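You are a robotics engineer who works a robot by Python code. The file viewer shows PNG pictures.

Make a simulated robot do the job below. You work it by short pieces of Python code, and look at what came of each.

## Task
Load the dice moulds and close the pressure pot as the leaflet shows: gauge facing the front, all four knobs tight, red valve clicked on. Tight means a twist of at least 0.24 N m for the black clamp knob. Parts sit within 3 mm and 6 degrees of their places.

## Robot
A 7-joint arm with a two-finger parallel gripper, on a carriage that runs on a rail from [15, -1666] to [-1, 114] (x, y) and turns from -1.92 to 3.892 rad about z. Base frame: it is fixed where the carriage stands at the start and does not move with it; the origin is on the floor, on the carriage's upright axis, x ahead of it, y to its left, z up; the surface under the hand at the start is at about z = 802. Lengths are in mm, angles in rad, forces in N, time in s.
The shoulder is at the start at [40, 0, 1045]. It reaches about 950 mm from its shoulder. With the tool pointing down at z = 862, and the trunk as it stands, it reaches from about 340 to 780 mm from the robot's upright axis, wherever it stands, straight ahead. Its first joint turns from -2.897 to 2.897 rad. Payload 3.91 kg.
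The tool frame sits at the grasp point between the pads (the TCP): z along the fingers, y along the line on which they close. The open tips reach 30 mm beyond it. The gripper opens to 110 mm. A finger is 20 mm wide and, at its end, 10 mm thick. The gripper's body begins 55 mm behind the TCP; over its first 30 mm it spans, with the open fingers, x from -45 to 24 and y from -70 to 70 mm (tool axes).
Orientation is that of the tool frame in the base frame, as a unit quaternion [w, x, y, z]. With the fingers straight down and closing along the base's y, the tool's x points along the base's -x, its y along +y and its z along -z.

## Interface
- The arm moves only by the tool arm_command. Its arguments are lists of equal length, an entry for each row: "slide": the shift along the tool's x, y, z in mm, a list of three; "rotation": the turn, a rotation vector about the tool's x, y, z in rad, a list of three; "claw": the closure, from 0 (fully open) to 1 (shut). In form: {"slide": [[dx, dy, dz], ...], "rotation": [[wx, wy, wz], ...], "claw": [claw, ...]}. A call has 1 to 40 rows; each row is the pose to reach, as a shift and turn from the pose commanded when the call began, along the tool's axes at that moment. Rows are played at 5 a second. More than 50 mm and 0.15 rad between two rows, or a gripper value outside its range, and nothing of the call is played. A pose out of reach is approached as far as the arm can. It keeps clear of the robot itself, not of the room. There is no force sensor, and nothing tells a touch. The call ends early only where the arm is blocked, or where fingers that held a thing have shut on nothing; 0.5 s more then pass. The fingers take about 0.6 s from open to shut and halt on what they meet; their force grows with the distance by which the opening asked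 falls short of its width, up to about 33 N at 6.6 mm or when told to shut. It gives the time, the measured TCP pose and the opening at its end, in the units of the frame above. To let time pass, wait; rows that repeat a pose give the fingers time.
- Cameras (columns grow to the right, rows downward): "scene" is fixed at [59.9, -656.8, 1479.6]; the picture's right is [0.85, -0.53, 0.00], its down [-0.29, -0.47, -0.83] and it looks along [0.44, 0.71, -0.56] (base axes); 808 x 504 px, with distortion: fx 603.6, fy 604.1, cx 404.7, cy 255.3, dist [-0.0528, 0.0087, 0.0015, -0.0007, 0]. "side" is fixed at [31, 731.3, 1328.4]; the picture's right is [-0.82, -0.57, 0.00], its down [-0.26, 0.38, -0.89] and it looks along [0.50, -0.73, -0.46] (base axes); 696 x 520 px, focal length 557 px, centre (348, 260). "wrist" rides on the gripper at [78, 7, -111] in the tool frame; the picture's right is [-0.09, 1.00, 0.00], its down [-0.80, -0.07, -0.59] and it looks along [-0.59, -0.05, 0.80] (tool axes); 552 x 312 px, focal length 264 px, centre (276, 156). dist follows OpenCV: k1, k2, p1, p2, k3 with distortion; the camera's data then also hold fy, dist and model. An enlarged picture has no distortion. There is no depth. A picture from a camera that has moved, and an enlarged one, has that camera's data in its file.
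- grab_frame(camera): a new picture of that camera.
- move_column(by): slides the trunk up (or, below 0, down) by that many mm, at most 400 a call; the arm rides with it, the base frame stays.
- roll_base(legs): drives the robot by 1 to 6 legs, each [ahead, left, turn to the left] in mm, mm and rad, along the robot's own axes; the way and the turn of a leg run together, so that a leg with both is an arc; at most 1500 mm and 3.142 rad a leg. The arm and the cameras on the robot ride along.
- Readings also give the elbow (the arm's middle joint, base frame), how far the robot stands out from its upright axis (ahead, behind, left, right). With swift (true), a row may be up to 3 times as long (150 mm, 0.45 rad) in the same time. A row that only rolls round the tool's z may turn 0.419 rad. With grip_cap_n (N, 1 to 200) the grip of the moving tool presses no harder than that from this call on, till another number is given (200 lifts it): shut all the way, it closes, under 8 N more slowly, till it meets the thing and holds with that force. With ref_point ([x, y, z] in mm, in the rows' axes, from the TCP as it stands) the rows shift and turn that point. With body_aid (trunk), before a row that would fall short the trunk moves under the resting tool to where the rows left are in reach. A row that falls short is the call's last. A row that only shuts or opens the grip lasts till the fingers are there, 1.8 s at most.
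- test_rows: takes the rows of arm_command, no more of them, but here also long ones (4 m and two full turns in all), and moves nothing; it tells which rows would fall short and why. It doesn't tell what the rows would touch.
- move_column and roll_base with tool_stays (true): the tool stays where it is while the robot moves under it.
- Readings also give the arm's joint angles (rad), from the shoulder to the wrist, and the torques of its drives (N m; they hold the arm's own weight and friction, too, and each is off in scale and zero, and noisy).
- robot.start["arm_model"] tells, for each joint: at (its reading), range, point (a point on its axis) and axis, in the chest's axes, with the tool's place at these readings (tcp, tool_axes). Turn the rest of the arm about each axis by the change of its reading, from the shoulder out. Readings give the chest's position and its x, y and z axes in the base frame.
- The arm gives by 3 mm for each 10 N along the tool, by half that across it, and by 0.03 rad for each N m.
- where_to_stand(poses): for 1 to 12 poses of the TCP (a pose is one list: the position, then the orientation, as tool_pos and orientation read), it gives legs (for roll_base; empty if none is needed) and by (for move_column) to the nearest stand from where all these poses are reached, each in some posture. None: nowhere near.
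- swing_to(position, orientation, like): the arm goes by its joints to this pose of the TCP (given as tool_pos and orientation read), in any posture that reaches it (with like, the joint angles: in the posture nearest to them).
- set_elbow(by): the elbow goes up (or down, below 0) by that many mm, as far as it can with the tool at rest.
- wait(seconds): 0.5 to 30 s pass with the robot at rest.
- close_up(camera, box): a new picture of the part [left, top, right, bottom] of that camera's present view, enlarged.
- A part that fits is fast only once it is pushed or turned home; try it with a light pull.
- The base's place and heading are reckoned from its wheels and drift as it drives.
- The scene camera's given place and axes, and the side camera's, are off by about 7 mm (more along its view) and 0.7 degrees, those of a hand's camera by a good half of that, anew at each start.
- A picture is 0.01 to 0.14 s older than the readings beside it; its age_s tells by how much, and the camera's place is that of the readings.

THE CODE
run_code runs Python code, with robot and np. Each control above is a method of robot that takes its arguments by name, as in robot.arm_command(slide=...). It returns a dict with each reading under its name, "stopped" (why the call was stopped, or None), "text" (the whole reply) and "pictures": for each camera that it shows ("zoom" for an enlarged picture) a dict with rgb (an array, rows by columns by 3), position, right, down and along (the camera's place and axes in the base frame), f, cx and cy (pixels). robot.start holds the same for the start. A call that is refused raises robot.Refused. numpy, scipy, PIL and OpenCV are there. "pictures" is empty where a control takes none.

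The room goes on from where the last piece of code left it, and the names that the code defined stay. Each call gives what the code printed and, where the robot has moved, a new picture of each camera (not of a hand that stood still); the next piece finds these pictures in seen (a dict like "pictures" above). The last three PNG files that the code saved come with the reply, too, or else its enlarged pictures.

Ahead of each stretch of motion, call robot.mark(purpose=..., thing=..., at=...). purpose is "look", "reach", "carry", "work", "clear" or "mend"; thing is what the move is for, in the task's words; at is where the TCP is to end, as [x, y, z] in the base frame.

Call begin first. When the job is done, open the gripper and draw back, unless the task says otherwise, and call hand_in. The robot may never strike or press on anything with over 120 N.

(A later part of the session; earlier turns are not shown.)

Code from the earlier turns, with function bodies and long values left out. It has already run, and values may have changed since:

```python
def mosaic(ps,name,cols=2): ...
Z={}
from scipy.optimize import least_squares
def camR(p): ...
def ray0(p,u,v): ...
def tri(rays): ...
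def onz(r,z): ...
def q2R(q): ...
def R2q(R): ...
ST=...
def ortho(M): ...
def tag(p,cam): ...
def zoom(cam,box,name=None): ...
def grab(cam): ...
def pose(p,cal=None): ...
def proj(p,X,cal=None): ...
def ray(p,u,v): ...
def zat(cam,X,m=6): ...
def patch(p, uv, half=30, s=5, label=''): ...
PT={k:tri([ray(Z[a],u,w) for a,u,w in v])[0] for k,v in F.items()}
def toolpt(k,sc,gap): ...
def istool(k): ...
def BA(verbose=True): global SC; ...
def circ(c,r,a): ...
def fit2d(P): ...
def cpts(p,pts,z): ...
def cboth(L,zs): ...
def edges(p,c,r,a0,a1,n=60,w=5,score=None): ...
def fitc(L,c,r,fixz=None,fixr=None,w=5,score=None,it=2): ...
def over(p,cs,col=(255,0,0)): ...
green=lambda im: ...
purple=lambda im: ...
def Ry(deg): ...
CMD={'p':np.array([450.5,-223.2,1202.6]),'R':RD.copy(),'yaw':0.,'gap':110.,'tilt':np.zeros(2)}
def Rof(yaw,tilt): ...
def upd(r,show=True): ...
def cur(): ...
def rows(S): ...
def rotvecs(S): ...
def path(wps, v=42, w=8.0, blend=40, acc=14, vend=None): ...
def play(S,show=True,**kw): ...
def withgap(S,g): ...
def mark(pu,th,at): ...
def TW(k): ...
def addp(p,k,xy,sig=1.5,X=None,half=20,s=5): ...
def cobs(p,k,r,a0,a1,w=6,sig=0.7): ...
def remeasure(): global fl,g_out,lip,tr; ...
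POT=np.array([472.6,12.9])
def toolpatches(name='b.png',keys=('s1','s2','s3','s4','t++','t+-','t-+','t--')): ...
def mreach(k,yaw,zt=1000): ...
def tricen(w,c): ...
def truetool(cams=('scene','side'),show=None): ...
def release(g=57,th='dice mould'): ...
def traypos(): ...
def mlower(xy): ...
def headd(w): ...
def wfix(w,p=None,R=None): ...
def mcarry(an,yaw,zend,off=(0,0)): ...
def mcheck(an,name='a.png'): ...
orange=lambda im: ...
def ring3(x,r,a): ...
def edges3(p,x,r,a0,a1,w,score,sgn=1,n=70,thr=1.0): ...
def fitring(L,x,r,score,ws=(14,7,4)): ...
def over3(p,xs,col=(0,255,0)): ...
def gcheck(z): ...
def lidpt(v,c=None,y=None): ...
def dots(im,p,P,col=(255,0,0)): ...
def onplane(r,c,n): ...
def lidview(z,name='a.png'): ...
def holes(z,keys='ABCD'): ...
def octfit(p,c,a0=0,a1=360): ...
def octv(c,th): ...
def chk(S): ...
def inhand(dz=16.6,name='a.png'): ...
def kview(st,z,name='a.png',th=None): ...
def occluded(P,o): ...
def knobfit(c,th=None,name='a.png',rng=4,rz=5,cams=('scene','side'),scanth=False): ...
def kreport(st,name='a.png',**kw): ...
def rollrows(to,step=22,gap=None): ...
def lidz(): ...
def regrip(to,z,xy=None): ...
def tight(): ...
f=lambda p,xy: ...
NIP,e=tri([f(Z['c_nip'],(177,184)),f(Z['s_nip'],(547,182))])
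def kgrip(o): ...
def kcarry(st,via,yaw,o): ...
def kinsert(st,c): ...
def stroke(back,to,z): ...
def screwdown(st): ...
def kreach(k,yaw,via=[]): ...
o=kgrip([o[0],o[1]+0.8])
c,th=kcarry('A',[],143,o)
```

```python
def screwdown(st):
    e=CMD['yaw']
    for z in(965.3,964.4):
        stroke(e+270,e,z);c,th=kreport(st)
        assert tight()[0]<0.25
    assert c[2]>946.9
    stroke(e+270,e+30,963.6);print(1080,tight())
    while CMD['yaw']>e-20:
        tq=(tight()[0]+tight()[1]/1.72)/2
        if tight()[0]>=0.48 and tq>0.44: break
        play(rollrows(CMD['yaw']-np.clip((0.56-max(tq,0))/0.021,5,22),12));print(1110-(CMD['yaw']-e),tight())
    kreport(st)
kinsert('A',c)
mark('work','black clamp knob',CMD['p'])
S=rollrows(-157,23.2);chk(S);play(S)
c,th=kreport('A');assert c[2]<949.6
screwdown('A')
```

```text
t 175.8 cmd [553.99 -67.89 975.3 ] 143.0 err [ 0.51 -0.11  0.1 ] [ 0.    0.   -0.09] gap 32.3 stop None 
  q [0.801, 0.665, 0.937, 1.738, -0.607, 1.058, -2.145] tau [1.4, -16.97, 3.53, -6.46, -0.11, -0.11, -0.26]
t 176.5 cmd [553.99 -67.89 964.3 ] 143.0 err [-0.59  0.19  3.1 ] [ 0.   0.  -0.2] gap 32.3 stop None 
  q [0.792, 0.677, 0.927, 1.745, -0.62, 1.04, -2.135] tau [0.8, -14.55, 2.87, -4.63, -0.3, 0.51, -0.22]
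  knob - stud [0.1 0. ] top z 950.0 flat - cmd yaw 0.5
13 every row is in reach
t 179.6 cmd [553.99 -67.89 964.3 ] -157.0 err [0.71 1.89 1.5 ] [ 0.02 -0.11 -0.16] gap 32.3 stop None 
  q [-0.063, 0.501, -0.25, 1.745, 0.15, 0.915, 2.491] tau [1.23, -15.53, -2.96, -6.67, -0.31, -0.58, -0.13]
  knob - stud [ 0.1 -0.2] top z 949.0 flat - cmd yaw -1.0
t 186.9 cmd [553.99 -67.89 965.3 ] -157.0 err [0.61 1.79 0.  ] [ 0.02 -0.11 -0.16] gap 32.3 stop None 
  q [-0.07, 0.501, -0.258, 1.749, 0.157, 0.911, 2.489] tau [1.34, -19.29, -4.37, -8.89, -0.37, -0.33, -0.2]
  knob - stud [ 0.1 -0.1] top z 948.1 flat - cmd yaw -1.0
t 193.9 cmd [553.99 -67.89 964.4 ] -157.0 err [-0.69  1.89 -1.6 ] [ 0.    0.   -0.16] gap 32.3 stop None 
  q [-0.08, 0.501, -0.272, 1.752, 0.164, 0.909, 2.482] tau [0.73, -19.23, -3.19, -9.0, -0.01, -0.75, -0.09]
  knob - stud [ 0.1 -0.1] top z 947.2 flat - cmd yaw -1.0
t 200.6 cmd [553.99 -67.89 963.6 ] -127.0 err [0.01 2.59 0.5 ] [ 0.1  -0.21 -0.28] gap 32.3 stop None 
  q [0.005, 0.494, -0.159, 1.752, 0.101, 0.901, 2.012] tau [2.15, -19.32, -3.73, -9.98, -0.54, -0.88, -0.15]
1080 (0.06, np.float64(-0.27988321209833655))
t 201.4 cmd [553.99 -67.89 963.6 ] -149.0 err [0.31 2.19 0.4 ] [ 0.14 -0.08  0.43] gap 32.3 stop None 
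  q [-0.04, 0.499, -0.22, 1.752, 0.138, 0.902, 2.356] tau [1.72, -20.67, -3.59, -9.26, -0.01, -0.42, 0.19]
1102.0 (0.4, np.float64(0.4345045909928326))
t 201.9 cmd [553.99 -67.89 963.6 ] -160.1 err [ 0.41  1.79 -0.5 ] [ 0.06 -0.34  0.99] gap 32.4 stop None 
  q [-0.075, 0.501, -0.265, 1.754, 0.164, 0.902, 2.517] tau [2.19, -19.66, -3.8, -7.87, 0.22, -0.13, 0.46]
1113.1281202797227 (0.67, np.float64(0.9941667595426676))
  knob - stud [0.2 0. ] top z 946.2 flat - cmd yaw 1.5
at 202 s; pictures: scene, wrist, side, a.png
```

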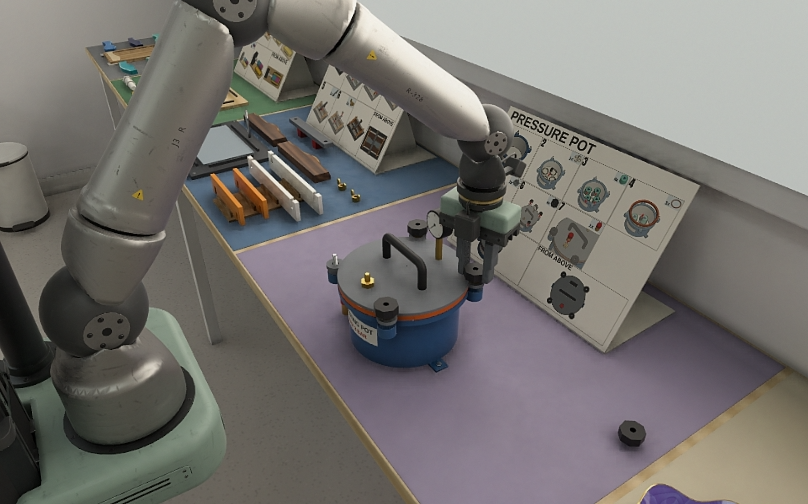

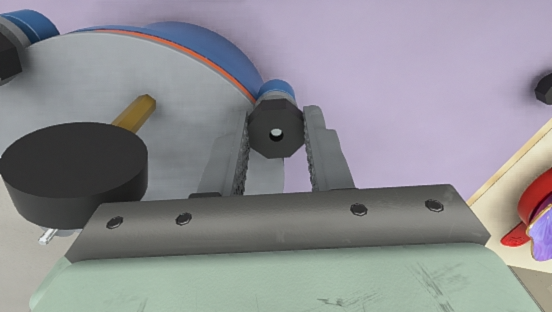

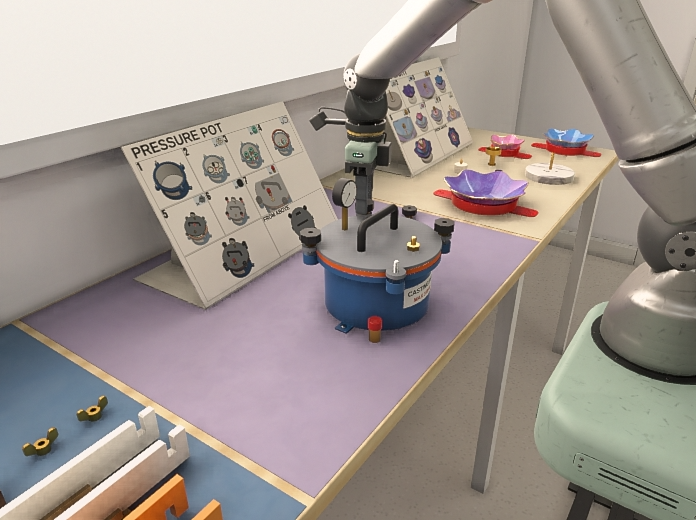

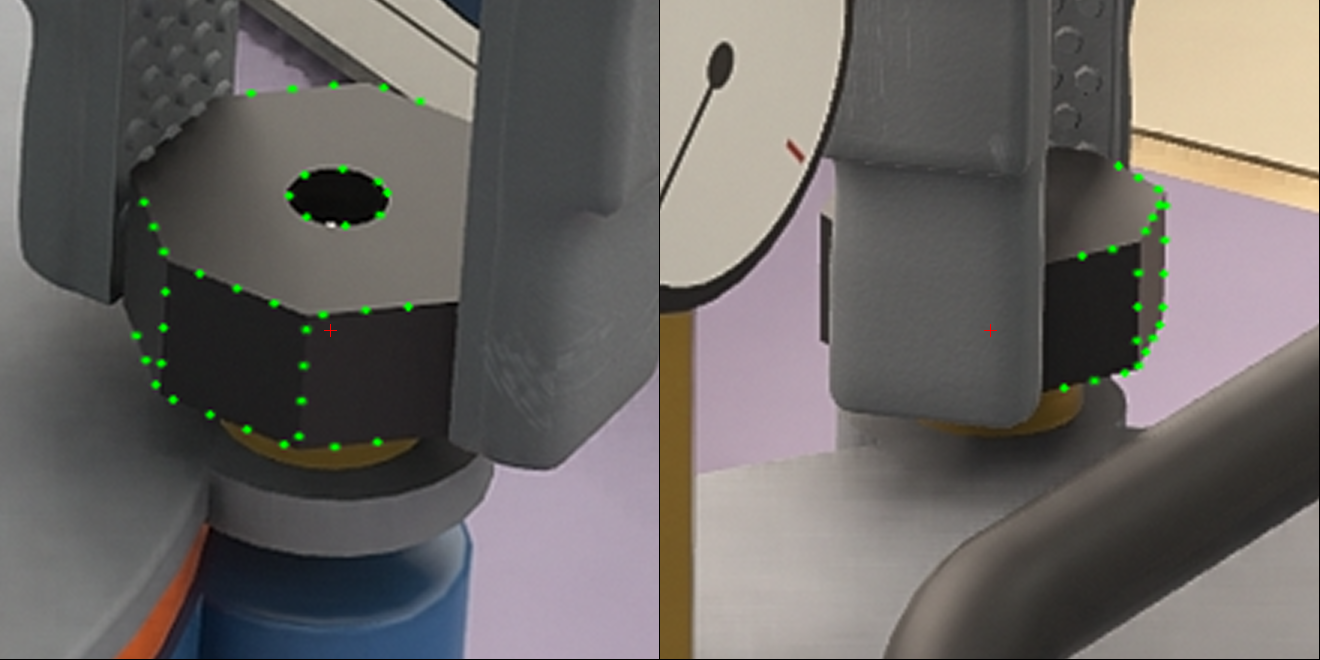

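```python
o=kreach('k4',10.5)
assert np.abs(o[:2]).max()<4
o=kgrip([o[0],o[1]+0.8])
c,th=kcarry('C',[((398,-110),.6)],163,o)
```

```text
26 every row is in reach
t 202.5 cmd [553.99 -67.89 963.6 ] -160.1 err [ 0.31 -0.41  1.6 ] [ 0.06 -0.34 -0.06] gap 50.5 stop None 
  q [-0.077, 0.501, -0.269, 1.752, 0.166, 0.906, 2.531] tau [0.5, -17.4, -2.74, -6.9, -0.09, 0.07, -0.23]
released (-0.020000000000000018, np.float64(-0.06172113204058189))
t 208.1 cmd [ 613.67 -353.72  839.3 ] 10.5 err [-0.27  0.22 -0.5 ] [ 0.01 -0.11  0.05] gap 50.5 stop None 
  q [0.688, 1.068, 0.274, 1.077, -0.279, 1.03, -0.593] tau [0.66, -25.89, 0.95, -7.15, -0.01, -0.11, -0.17]
knob in hand [-0.01 -0.61 16.6 ] [4.22 0.03] flat -0.5
  true tool - cmd [-0.34 -0.64 -0.81] n ['sc', 'sc'] res 0.1
t 209.3 cmd [ 613.8  -353.55  839.3 ] 10.5 err [ 0.7  -0.45 -1.2 ] [ 0.01 -0.11  0.05] gap 32.5 stop None 
  q [0.686, 1.068, 0.272, 1.077, -0.279, 1.03, -0.592] tau [0.74, -26.13, 1.15, -6.97, -0.08, -0.01, -0.22]
knob in hand [-0.09 -0.89 16.4 ] [4.23 0.03] flat -2.0
26 every row is in reach
t 215.0 cmd [391.77  92.12 983.  ] 163.0 err [-0.77  1.18  1.  ] [-0.02 -0.11  0.2 ] gap 32.5 stop None 
  q [0.766, 0.255, 1.133, 2.241, -0.321, 0.817, -2.272] tau [1.66, -7.92, 1.66, -6.08, -0.01, -0.05, -0.23]
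  knob - stud [0.9 0.1] top z 968.0 flat - cmd yaw 0.0
at 215 s; pictures: scene, wrist, side, b.png, a.png
```

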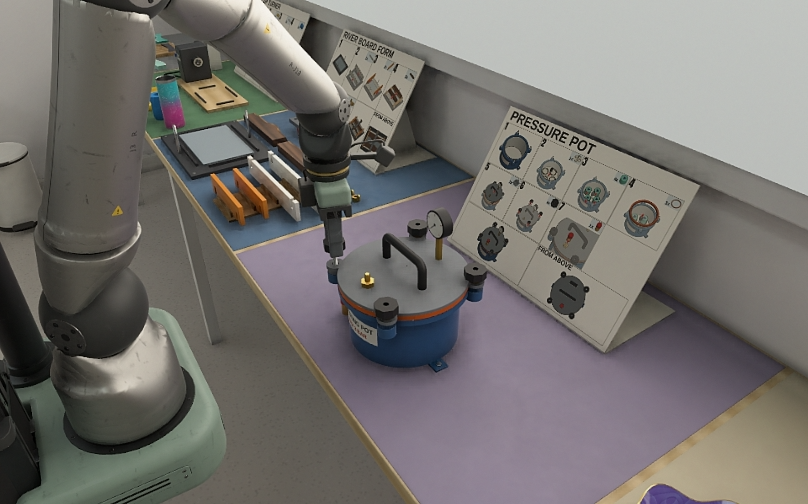

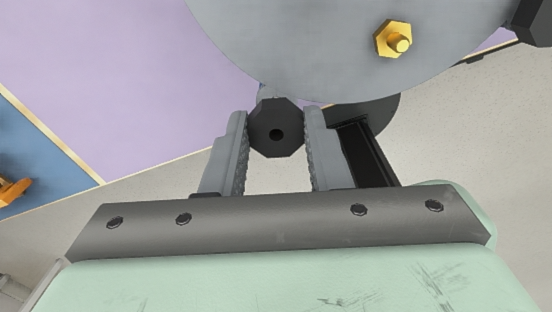

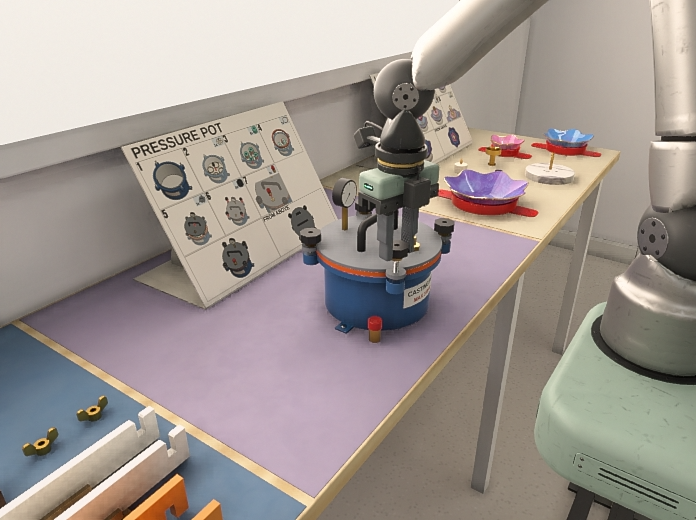

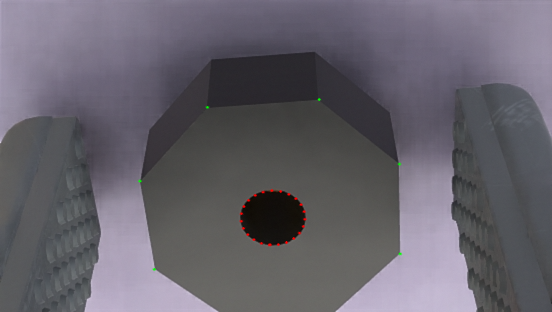

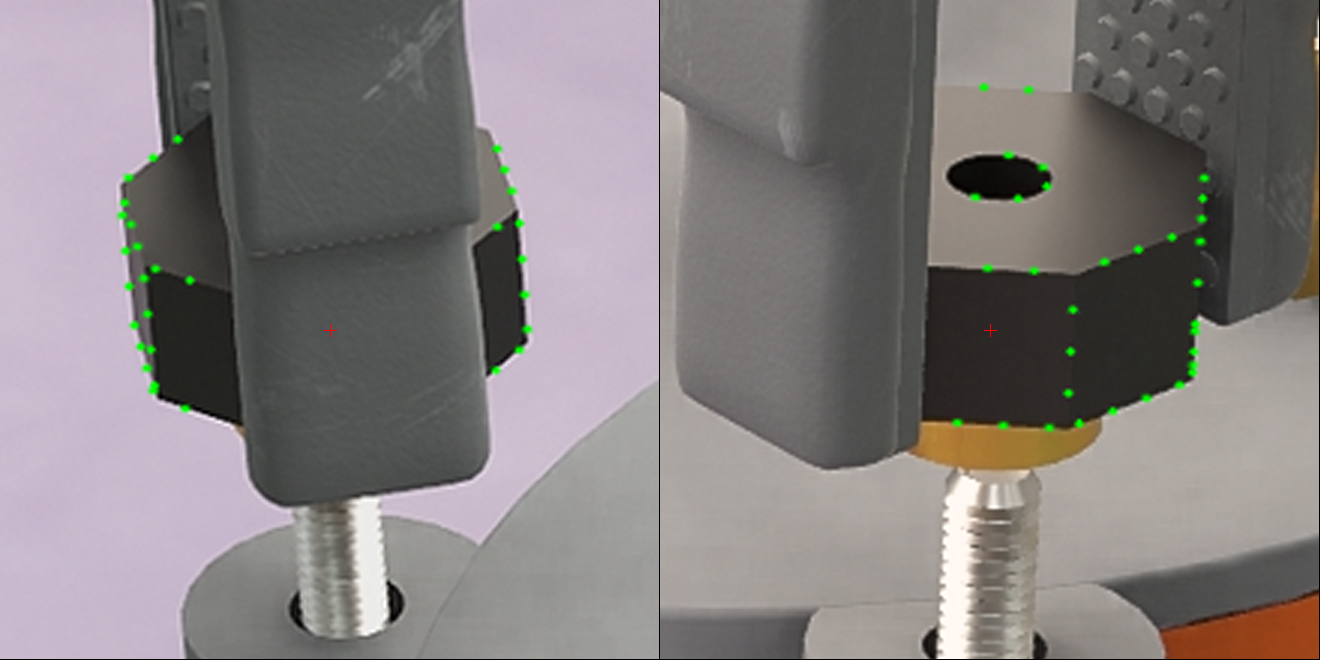

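```python
kinsert('C',c)
mark('work','black clamp knob',CMD['p'])
S=rollrows(-137,23.2);chk(S);play(S)
c,th=kreport('C');assert c[2]<949.7
screwdown('C')
```

```text
t 215.9 cmd [391.45  92.09 974.  ] 163.0 err [1.65 0.51 4.7 ] [-0.45  0.07  0.2 ] gap 32.5 stop None 
  q [0.745, 0.272, 1.114, 2.241, -0.346, 0.812, -2.251] tau [-0.27, -5.31, 1.07, -4.69, 0.04, -0.92, -0.18]
Traceback (most recent call last):
  File "code56", line 2, in <module>
    kinsert('C',c)
    ~~~~~~~^^^^^^^
  File "code50", line 6, in kinsert
    assert ST['p'][2]-CMD['p'][2]<2.6
           ^^^^^^^^^^^^^^^^^^^^^^^^^^
AssertionError
at 216 s; pictures: scene, wrist, side
```

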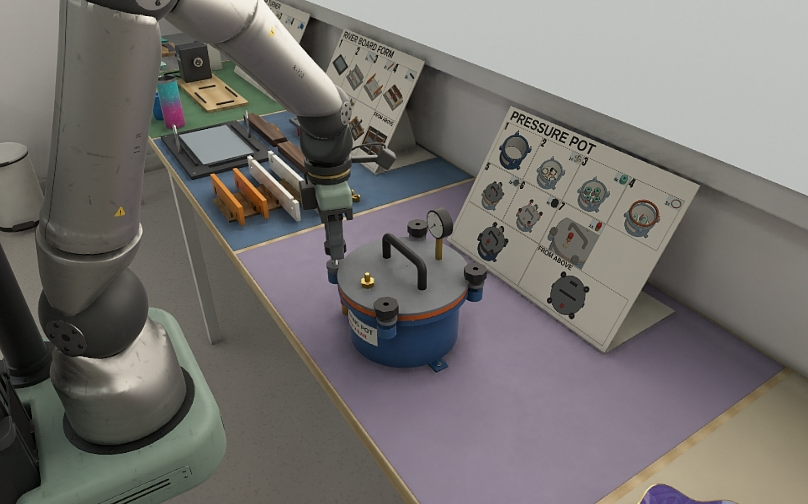

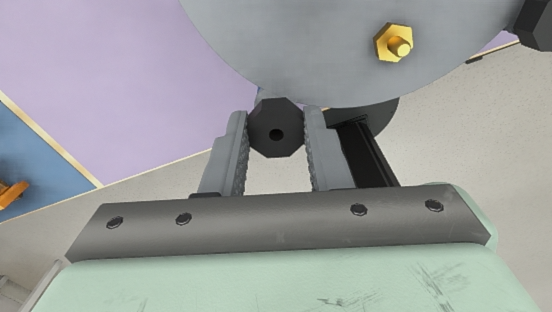

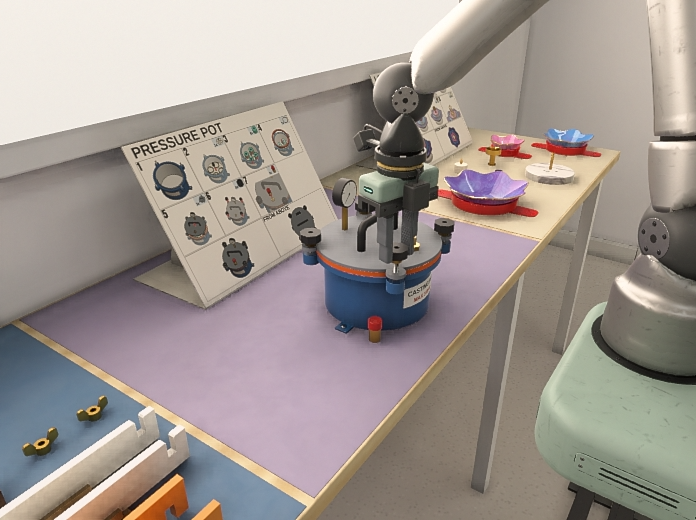

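```python
c,th=kreport('C')
```

```text
knob - stud [ 1.6 -1. ] top z 963.4 flat - cmd yaw -0.5
at 216 s; pictures: a.png
```

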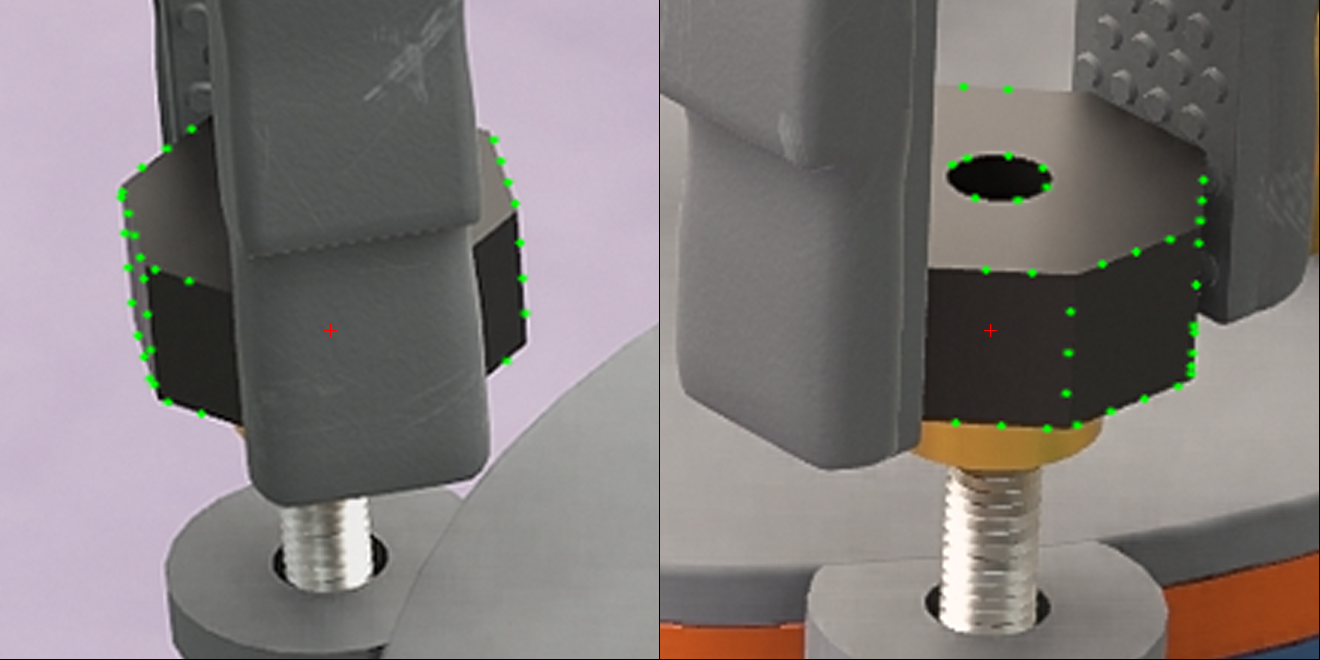

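```python
s=CMD['p'][:2]+[-1.5,1.0]
mark('mend','black clamp knob',[*s,974])
play(path([dict(p=[*s,978.2],v=3,b=0.3),dict(z=974,v=2)]))
c,th=kreport('C')
assert c[2]<960.5
mark('carry','black clamp knob',[*s,963])
s=s+[0.6,-0.4]
play(path([dict(p=[*s,963],v=4)]))
c,th=kreport('C')
```

```text
t 217.0 cmd [389.95  93.09 974.  ] 163.0 err [-0.25  1.21  1.6 ] [-0.36 -0.06  0.2 ] gap 32.5 stop None 
  q [0.737, 0.274, 1.11, 2.251, -0.351, 0.798, -2.241] tau [0.29, -7.79, 1.79, -6.26, 0.22, -0.27, -0.24]
  knob - stud [-0.1  0.8] top z 959.5 flat - cmd yaw -0.5
t 217.9 cmd [390.55  92.69 963.  ] 163.0 err [-0.25  0.51  2.8 ] [-0.57  0.08  0.09] gap 32.5 stop None 
  q [0.7, 0.3, 1.079, 2.257, -0.389, 0.784, -2.204] tau [0.07, -7.71, 2.82, -5.69, 0.51, -1.26, -0.18]
  knob - stud [0.1 0.1] top z 950.1 flat - cmd yaw -0.5
at 218 s; pictures: scene, wrist, side, a.png
```

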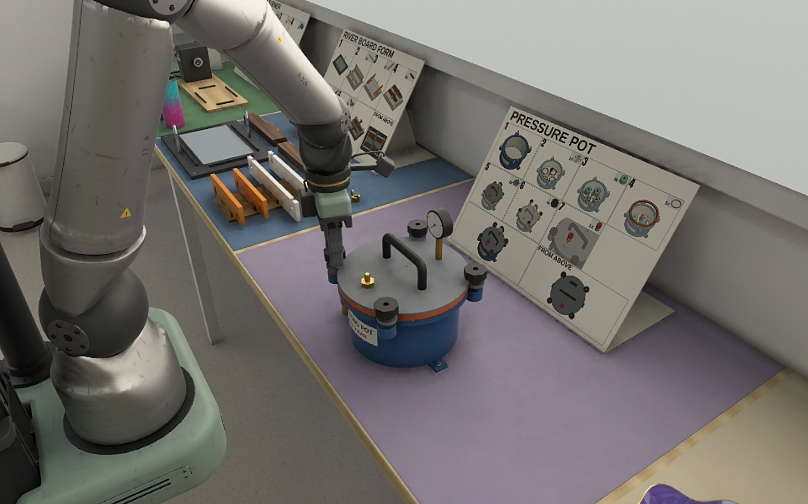

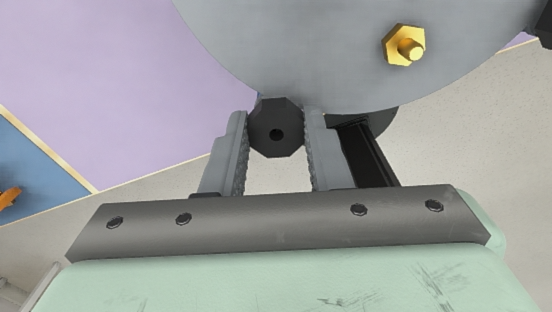

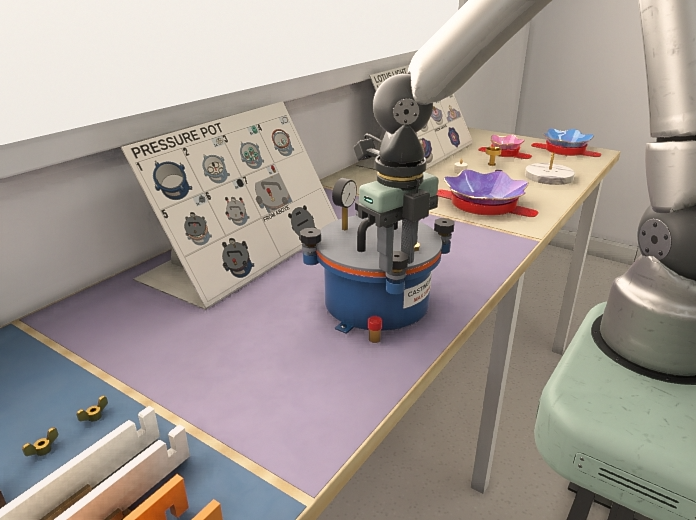

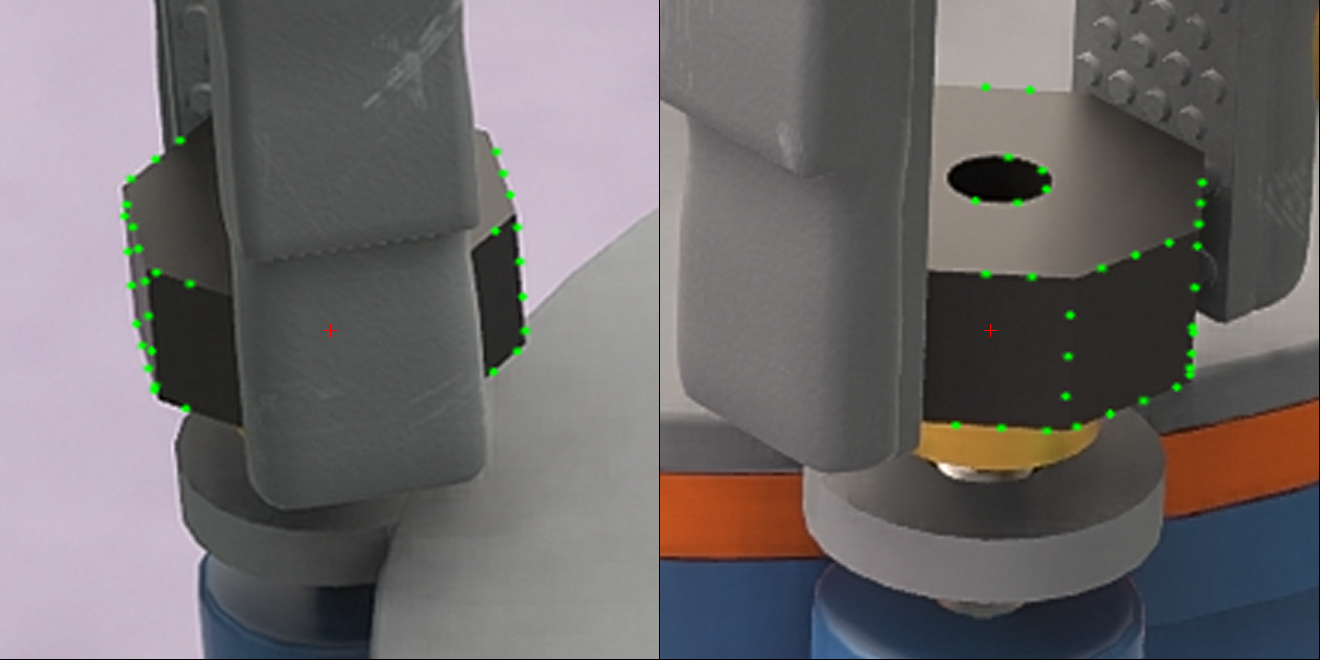

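```python
mark('work','black clamp knob',[391.3,92.2,963])
s0=cur();s0[:2]=[391.3,92.2];s0[3]=155;S=[s0]
for y in np.linspace(155,-137,14)[1:]:
    s=s0.copy();s[3]=y;S.append(s)
chk(S);play(S)
c,th=kreport('C');assert c[2]<949.7
screwdown('C')
```

```text
14 every row is in reach
t 221.0 cmd [391.3  92.2 963. ] -137.0 err [-1.6  0.7  1.7] [-0.26  0.02  0.07] gap 32.5 stop None 
  q [-0.127, 0.157, 0.143, 2.262, -0.038, 0.724, 2.69] tau [1.1, -9.84, -0.69, -7.6, -0.02, -0.95, -0.15]
  knob - stud [ 0.  -0.1] top z 949.2 flat - cmd yaw 1.0
t 227.7 cmd [391.3  92.2 965.3] -137.0 err [-1.   0.9  1.5] [-0.06 -0.15  0.07] gap 32.5 stop None 
  q [-0.11, 0.152, 0.162, 2.26, -0.04, 0.728, 2.691] tau [0.02, -10.39, -0.79, -6.14, -0.07, -0.26, -0.16]
  knob - stud [ 0.  -0.1] top z 948.2 flat - cmd yaw 0.5
t 234.3 cmd [391.3  92.2 964.4] -137.0 err [-1.2 -0.7 -1.3] [-0.21 -0.08 -0.04] gap 32.5 stop None 
  q [-0.131, 0.159, 0.14, 2.264, -0.038, 0.723, 2.69] tau [0.66, -12.46, -0.52, -8.42, -0.03, -0.99, -0.13]
  knob - stud [ 0.  -0.1] top z 947.3 flat - cmd yaw -0.5
t 241.0 cmd [391.3  92.2 963.6] -107.0 err [-0.9 -0.5 -0.8] [-0.02 -0.16 -0.25] gap 32.5 stop None 
  q [-0.019, 0.162, 0.26, 2.264, -0.068, 0.721, 2.199] tau [-0.45, -11.95, 0.42, -8.73, 0.48, -0.9, -0.1]
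1080 (0.10999999999999999, np.float64(-0.24586477982901594))
t 241.7 cmd [391.3  92.2 963.6] -129.0 err [-0.8 -0.3 -0.8] [-0.41  0.06  0.7 ] gap 32.5 stop None 
  q [-0.07, 0.162, 0.208, 2.262, -0.058, 0.724, 2.559] tau [-0.92, -11.8, -0.27, -8.26, 0.92, -0.91, 0.39]
1102.0 (0.6, np.float64(0.6952174288684789))
  knob - stud [ 0.  -0.1] top z 946.4 flat - cmd yaw 1.5
at 242 s; pictures: scene, wrist, side, a.png
```

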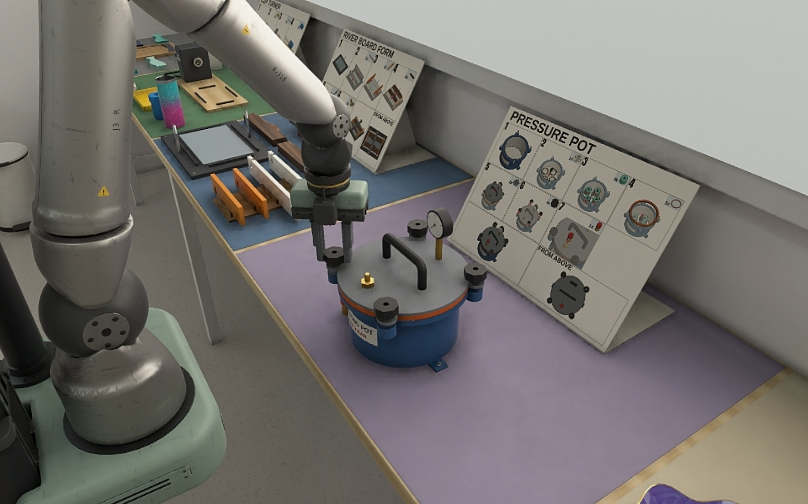

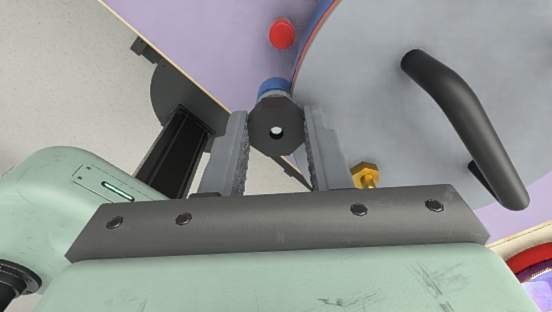

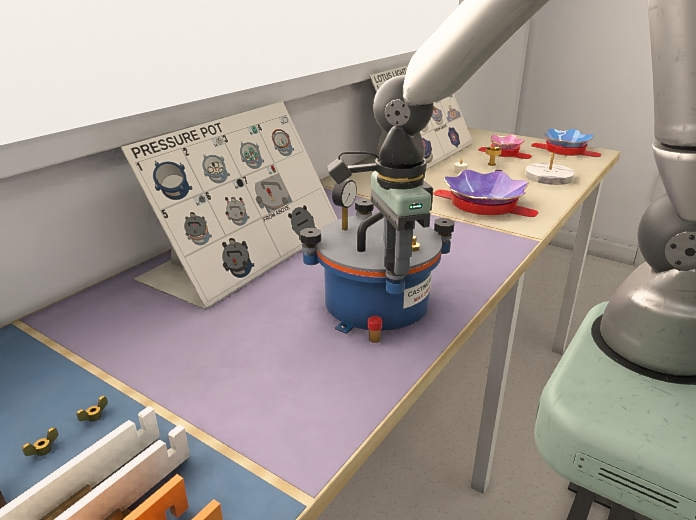

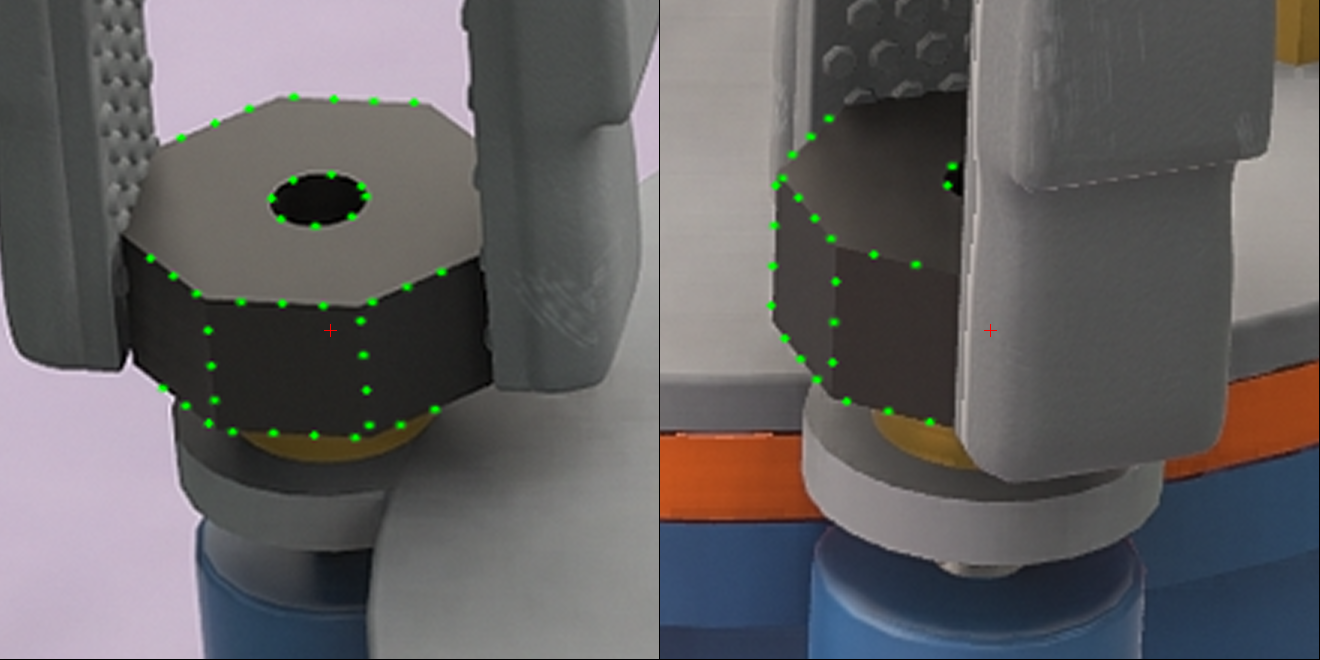

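```python
VP=np.array([411.3,115.6])
a=zat('scene',[*VP,820]);b=zat('side',[*VP,820]);w=zoom('wrist',[235,5,327,57]);headd(w);w=wfix(w,p=np.r_[PT['C'][:2],963])
vb=fitc([(a,170,250),(b,50,200)],[*VP,801.2],9,w=6);print('base',vb)
vb2=fitc([(a,170,250),(b,50,200)],[*VP,801.2],9,w=6,fixz=801.2);print('base',vb2)
red=lambda im:(im[...,0]-im[...,1])/(im.sum(2)+30)*300
vc=fitc([(b,50,200)],[*vb2[:2],826],10.5,w=8,fixz=826,score=red);print('cap bottom',vc)
vt=fitc([(w,150,300)],[*vb2[:2],841],10.5,w=10,fixz=841,score=red);print('cap top wrist',vt)
cs=[[*vb2[:2],801.2,vb2[3]],[*vb2[:2],826,10.7],[*vb2[:2],841,10.7],[*POT,801.2,93]]
mosaic([patch(dict(rgb=over(p,cs)),proj(p,[*VP,822]),100,3) for p in(a,b,w)],'a.png',3)
```

```text
base [413.46 112.6  800.9    9.57   0.29]
base [413.97 112.55 801.2   10.28   0.21]
cap bottom [413.96 111.37 826.    11.43   0.05]
cap top wrist [415.56 112.06 841.    10.58   0.03]
at 242 s; pictures: a.png
```

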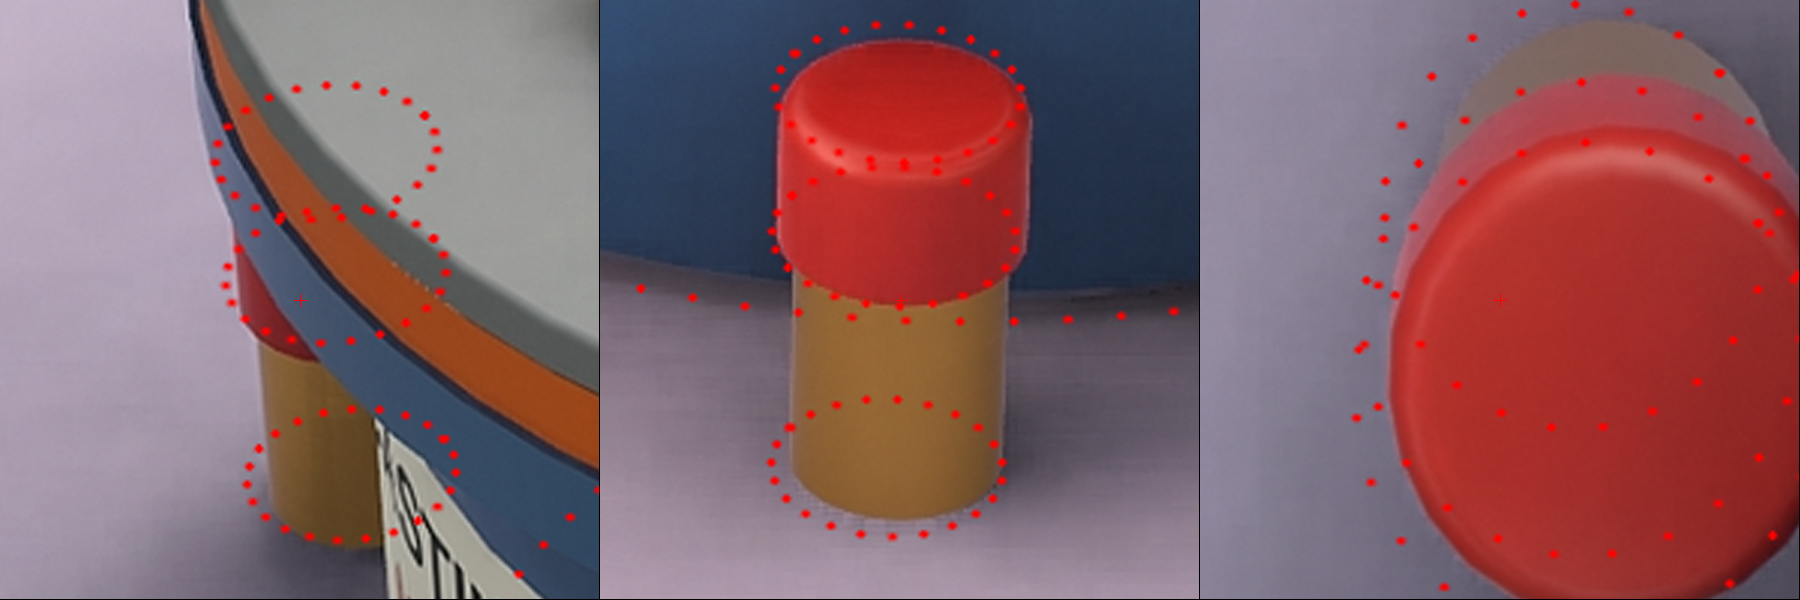

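```python
def pr(p,xy,c=np.r_[VP,822]): return ray(p,*(proj(p,c)+(np.array(xy)%600-300)/3))
def axd(r,c):
    o,d=r;d2=d[:2]/np.linalg.norm(d[:2]);v=c-o[:2];return abs(v[0]*d2[1]-v[1]*d2[0])
def res(x):
    c=x[:2];rb,rc,zc=x[2:5];r=[]
    for p,q in((b,(792,440)),(b,(1004,440)),(b,(794,290)),(b,(1008,290)),(a,(259,350)),(a,(270,480))): r.append(axd(pr(p,q),c)-rb)
    for p,q in((b,(778,200)),(b,(1030,200)),(a,(236,260))): r.append(axd(pr(p,q),c)-rc)
    for p,q in((b,(897,519)),(a,(352,546)),(a,(300,533))): r.append(np.linalg.norm(onz(pr(p,q),801.2)[:2]-c)-rb)
    for p,q in((b,(902,305)),(a,(310,360)),(a,(270,346))): r.append(np.linalg.norm(onz(pr(p,q),zc)[:2]-c)-rc)
    return r
s=least_squares(res,[414,111,9.5,11,826]);print(s.x,np.abs(s.fun).max());VP=s.x[:2].copy()
for z in(839,840,841): print(z,onz(pr(b,(905,100)),z)[:2]-VP)
print('pot wall r',np.linalg.norm(onz(pr(b,(1100,291)),801.2)[:2]-POT),axd(ray(Z['s_pot'],170,330),POT))
def lean(yaw,th):
    u=np.radians(yaw+180);return np.array([-np.sin(u),np.cos(u)])*th
def box(x0,x1,y0,y1,z0,z1): return np.stack(np.meshgrid(np.linspace(x0,x1,7),np.linspace(y0,y1,12),np.linspace(z0,z1,14)),-1).reshape(-1,3)
def handpts(gap):
    h=gap/2;P={}
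    P['fingers']=np.concatenate([box(-10,10,s*h,s*(h+10),3,30) for s in(1,-1)]+[box(-11,11,s*h,s*(h+15),-55,3) for s in(1,-1)])
    P['body']=box(-24,24,-60,60,-110,-55);P['block']=box(-45,-24,-20,20,-110,-55);P['wrist']=box(-48,48,-48,48,-260,-110);P['cam']=box(55,105,-15,30,-140,-85)
    return P
def cyl(P,c,r,z0,z1):
    a=np.linalg.norm(P[:,:2]-c[:2],axis=1)-r;b=np.maximum(z0-P[:,2],P[:,2]-z1)
    return (np.hypot(np.maximum(a,0),np.maximum(b,0))+np.minimum(np.maximum(a,b),0)).min()
def clear(S,extra=None):
    best={}
    for s in S:
        R=Rof(s[3],s[5:7]);H=handpts(max(s[4],21))
        if extra is not None: H['held']=extra
        for n,P in H.items():
            P=s[:3]+P@R.T
            d=dict(wall=cyl(P,POT,92,801,905),flange=cyl(P,POT,106,900,925),gauge=cyl(P,np.array([539,13.5]),25,925,1016),table=P[:,2].min()-801,
              handle=min(cyl(P,np.array([472.5,y]),8,925,975) for y in range(-38,66,8)),**{k:cyl(P,PT[k],18.2,890,947) for k in 'ABCD'})
            k=min(d,key=d.get)
            if n not in best or d[k]<best[n][1]: best[n]=(k,round(float(d[k]),1))
    return best
for yaw,th in((-72,40),(-65,40),(-65,45),(-80,42)):
    T=lean(yaw,th);R=Rof(yaw,T);tcp=np.r_[VP,833]-R[:,2]*21
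    print(yaw,th,R[:,2],tcp,clear([np.r_[tcp-R[:,2]*d,yaw,38,T] for d in(0,20,50)]),'\n   at nipple',clear([np.r_[tcp+np.r_[NIP[:2]-VP,131],yaw,38,T]]))
```

```text
[414.41 110.38   9.47  10.95 824.95] 0.2858061022364904
839 [0.06 0.24]
840 [-0.72  1.51]
841 [-1.5   2.78]
pot wall r 88.84772551504714 90.6839380447554
-72 40 [ 0.2  -0.61 -0.77] [410.24 123.22 849.09] {'fingers': ('wall', 5.2), 'body': ('C', 22.1), 'block': ('C', 7.1), 'wrist': ('C', 42.8), 'cam': ('table', 45.7)} 
   at nipple {'fingers': ('flange', 25.7), 'body': ('handle', 49.6), 'block': ('handle', 78.9), 'wrist': ('C', 89.1), 'cam': ('C', 55.1)}
-65 40 [ 0.27 -0.58 -0.77] [408.7  122.61 849.09] {'fingers': ('wall', 7.8), 'body': ('C', 18.7), 'block': ('C', 4.2), 'wrist': ('C', 39.6), 'cam': ('table', 45.7)} 
   at nipple {'fingers': ('handle', 25.6), 'body': ('handle', 56.1), 'block': ('handle', 81.6), 'wrist': ('C', 89.6), 'cam': ('C', 56.3)}
-65 45 [ 0.3  -0.64 -0.71] [408.13 123.84 847.85] {'fingers': ('wall', 7.8), 'body': ('C', 25.0), 'block': ('C', 11.3), 'wrist': ('C', 48.6), 'cam': ('table', 32.7)} 
   at nipple {'fingers': ('flange', 25.6), 'body': ('C', 53.8), 'block': ('handle', 81.2), 'wrist': ('C', 81.0), 'cam': ('C', 49.0)}
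-80 42 [ 0.12 -0.66 -0.74] [411.97 124.22 848.61] {'fingers': ('wall', 1.3), 'body': ('C', 28.4), 'block': ('C', 13.2), 'wrist': ('C', 49.9), 'cam': ('table', 40.5)} 
   at nipple {'fingers': ('flange', 25.6), 'body': ('handle', 41.3), 'block': ('handle', 75.4), 'wrist': ('C', 85.5), 'cam': ('C', 51.7)}
at 242 s; pictures: none, as the robot has not moved
```

```python
VY=-66;VT=lean(VY,45);VR=Rof(VY,VT);VZ=VR[:,2];VG=np.r_[VP,831.5]-VZ*22
wp=[dict(z=1005,b=20),dict(p=[378,185,985],yaw=-95,tilt=VT*.5,gap=36,b=40),dict(p=VG-VZ*75,yaw=VY,tilt=VT,gap=35,b=20),dict(p=VG-VZ*25,v=12)]
g0=CMD['gap'];CMD['gap']=50;S=path(wp,w=7.5);CMD['gap']=g0
print(clear(S[3:]));chk(S+[np.r_[VG,VY,35,VT]])
release(50,'black clamp knob');print('released',tight())
mark('reach','red valve',VG)
play(path(wp,w=7.5));print(ST['r']['elbow'])
truetool()
b=zat('side',[*VP,860],3.5);w=zoom('wrist',[170,40,390,164]);headd(w);w=wfix(w)
cs=[[*VP,801.2,9.5],[*VP,825,11],[*VP,838,11]]
mosaic([over(b,cs),over(w,cs)],'a.png')
```

```text
{'fingers': ('C', 22.4), 'body': ('C', 43.9), 'block': ('C', 29.7), 'wrist': ('C', 72.1), 'cam': ('table', 49.6)}
18 every row is in reach
t 242.2 cmd [391.3  92.2 963.6] -129.0 err [-0.2  3.4  0.1] [-0.26  0.   -0.07] gap 50.4 stop None 
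  q [-0.07, 0.162, 0.208, 2.26, -0.056, 0.723, 2.569] tau [0.84, -11.25, -0.63, -5.67, -0.01, -0.09, -0.16]
released (0.04999999999999999, np.float64(-0.07330975411176774))
t 246.0 cmd [400.89 140.74 864.73] -66.0 err [-1.69  0.76 -1.03] [-0.04 -0.02 -0.14] gap 35.5 stop None 
  q [-0.517, 0.627, 0.255, 2.182, -1.084, 1.059, 2.81] tau [0.3, -17.03, 0.05, -3.07, -0.32, 0.68, -0.15]
[257.8, 133.9, 1334.7]
at 246 s; pictures: scene, wrist, side, a.png
```

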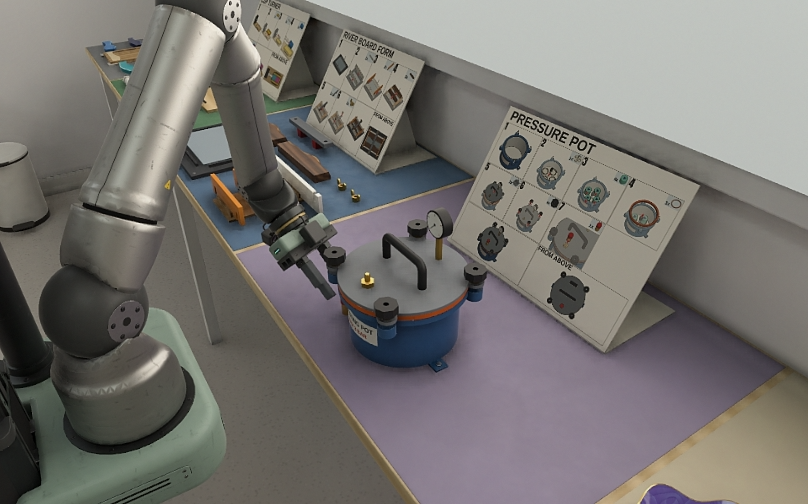

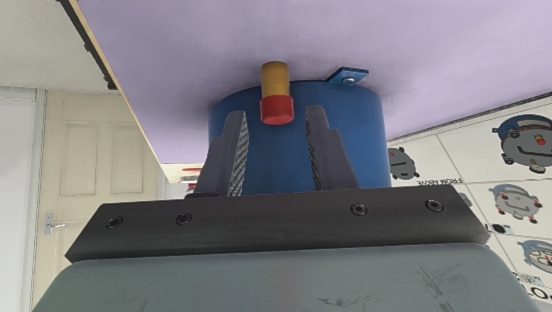

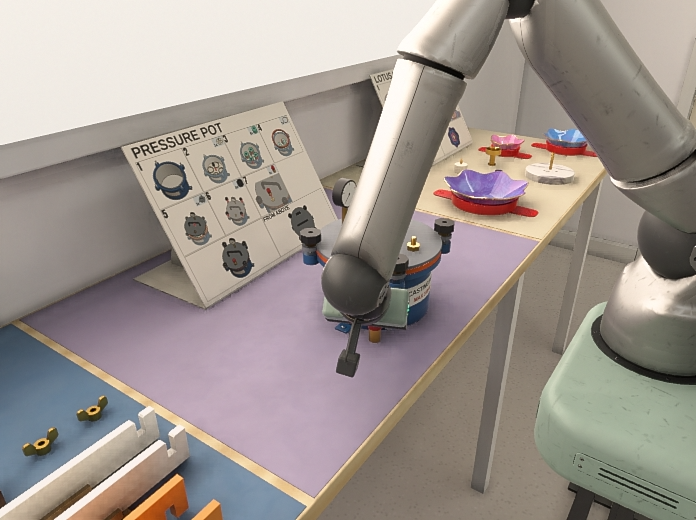

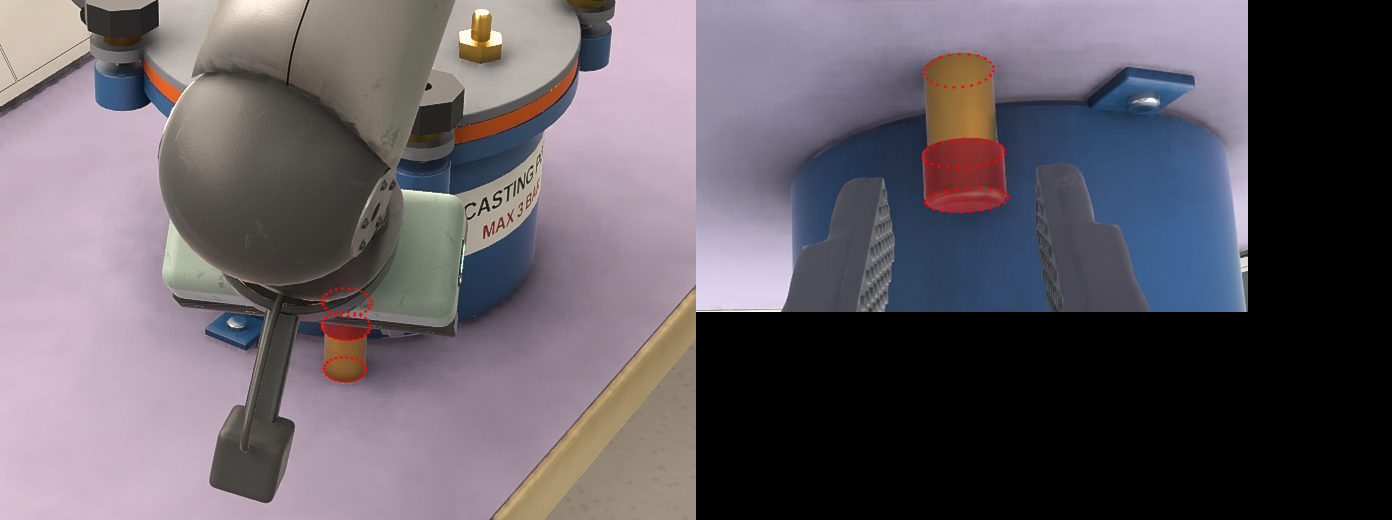

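```python
NY=-76;NT=lean(NY,45);NR=Rof(NY,NT);NZ=NR[:,2]
def ntcp(zb,off=(0,0)): return np.r_[NIP[:2]+off,zb+30.3]-NZ*22
wp=[dict(p=VG-VZ*62,v=20,b=22),dict(z=ntcp(978)[2],b=22),dict(p=ntcp(978),yaw=NY,tilt=NT,b=14,v=32),dict(p=ntcp(957,(0,-.4)),v=8,b=1),dict(p=ntcp(950,(0,-.4)),v=2.5)]
mark('reach','red valve',VG)
play(withgap(path([dict(p=VG,gap=31,v=7)]),0),grip_cap_n=200)
assert 18<ST['gap']<23
S=path(wp);held=(np.concatenate([circ([*VP,z],11,np.linspace(0,6.28,12)) for z in(801.2,820,839)])-VG)@VR
print(clear(S[2:-5],held));chk(S)
w0=zoom('wrist',[206,50,346,160])
mark('carry','red valve',ntcp(934))
play(S)
def vview(zb,name='a.png'):
    c=np.r_[NIP[:2],zb];a=zat('scene',c);b=zat('side',c);w=zoom('wrist',[206,5,346,155]);headd(w);w=wfix(w)
    cs=[[*c,9.5],[*c[:2],zb+23.75,11],[*NIP,3]]
    mosaic([patch(dict(rgb=over(p,cs,(0,255,0))),proj(p,c+[0,0,8]),100,3) for p in(a,b,w)],name,3);return a,b,w
a,b,w=vview(950)
```

```text
t 247.6 cmd [408.08 124.59 847.06] -66.0 err [ 0.22  2.31 -1.56] [-0.08  0.12 -0.2 ] gap 20.3 stop None 
  q [-0.504, 0.667, 0.22, 2.189, -1.14, 1.018, 2.841] tau [0.86, -17.48, -0.35, -2.57, -0.26, 0.66, -0.2]
{'fingers': ('C', 20.5), 'body': ('C', 60.3), 'block': ('C', 46.3), 'wrist': ('C', 94.6), 'cam': ('table', 67.0), 'held': ('C', 26.0)}
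16 every row is in reach
t 251.1 cmd [403.29  26.85 995.86] -76.0 err [0.71 1.75 0.94] [0.19 0.12 0.03] gap 20.3 stop None 
  q [-0.297, 0.23, 0.194, 2.271, -0.923, 1.115, 2.445] tau [0.8, -11.38, -0.6, -5.52, -0.54, 0.54, -0.26]
at 251 s; pictures: scene, wrist, side, a.png
```

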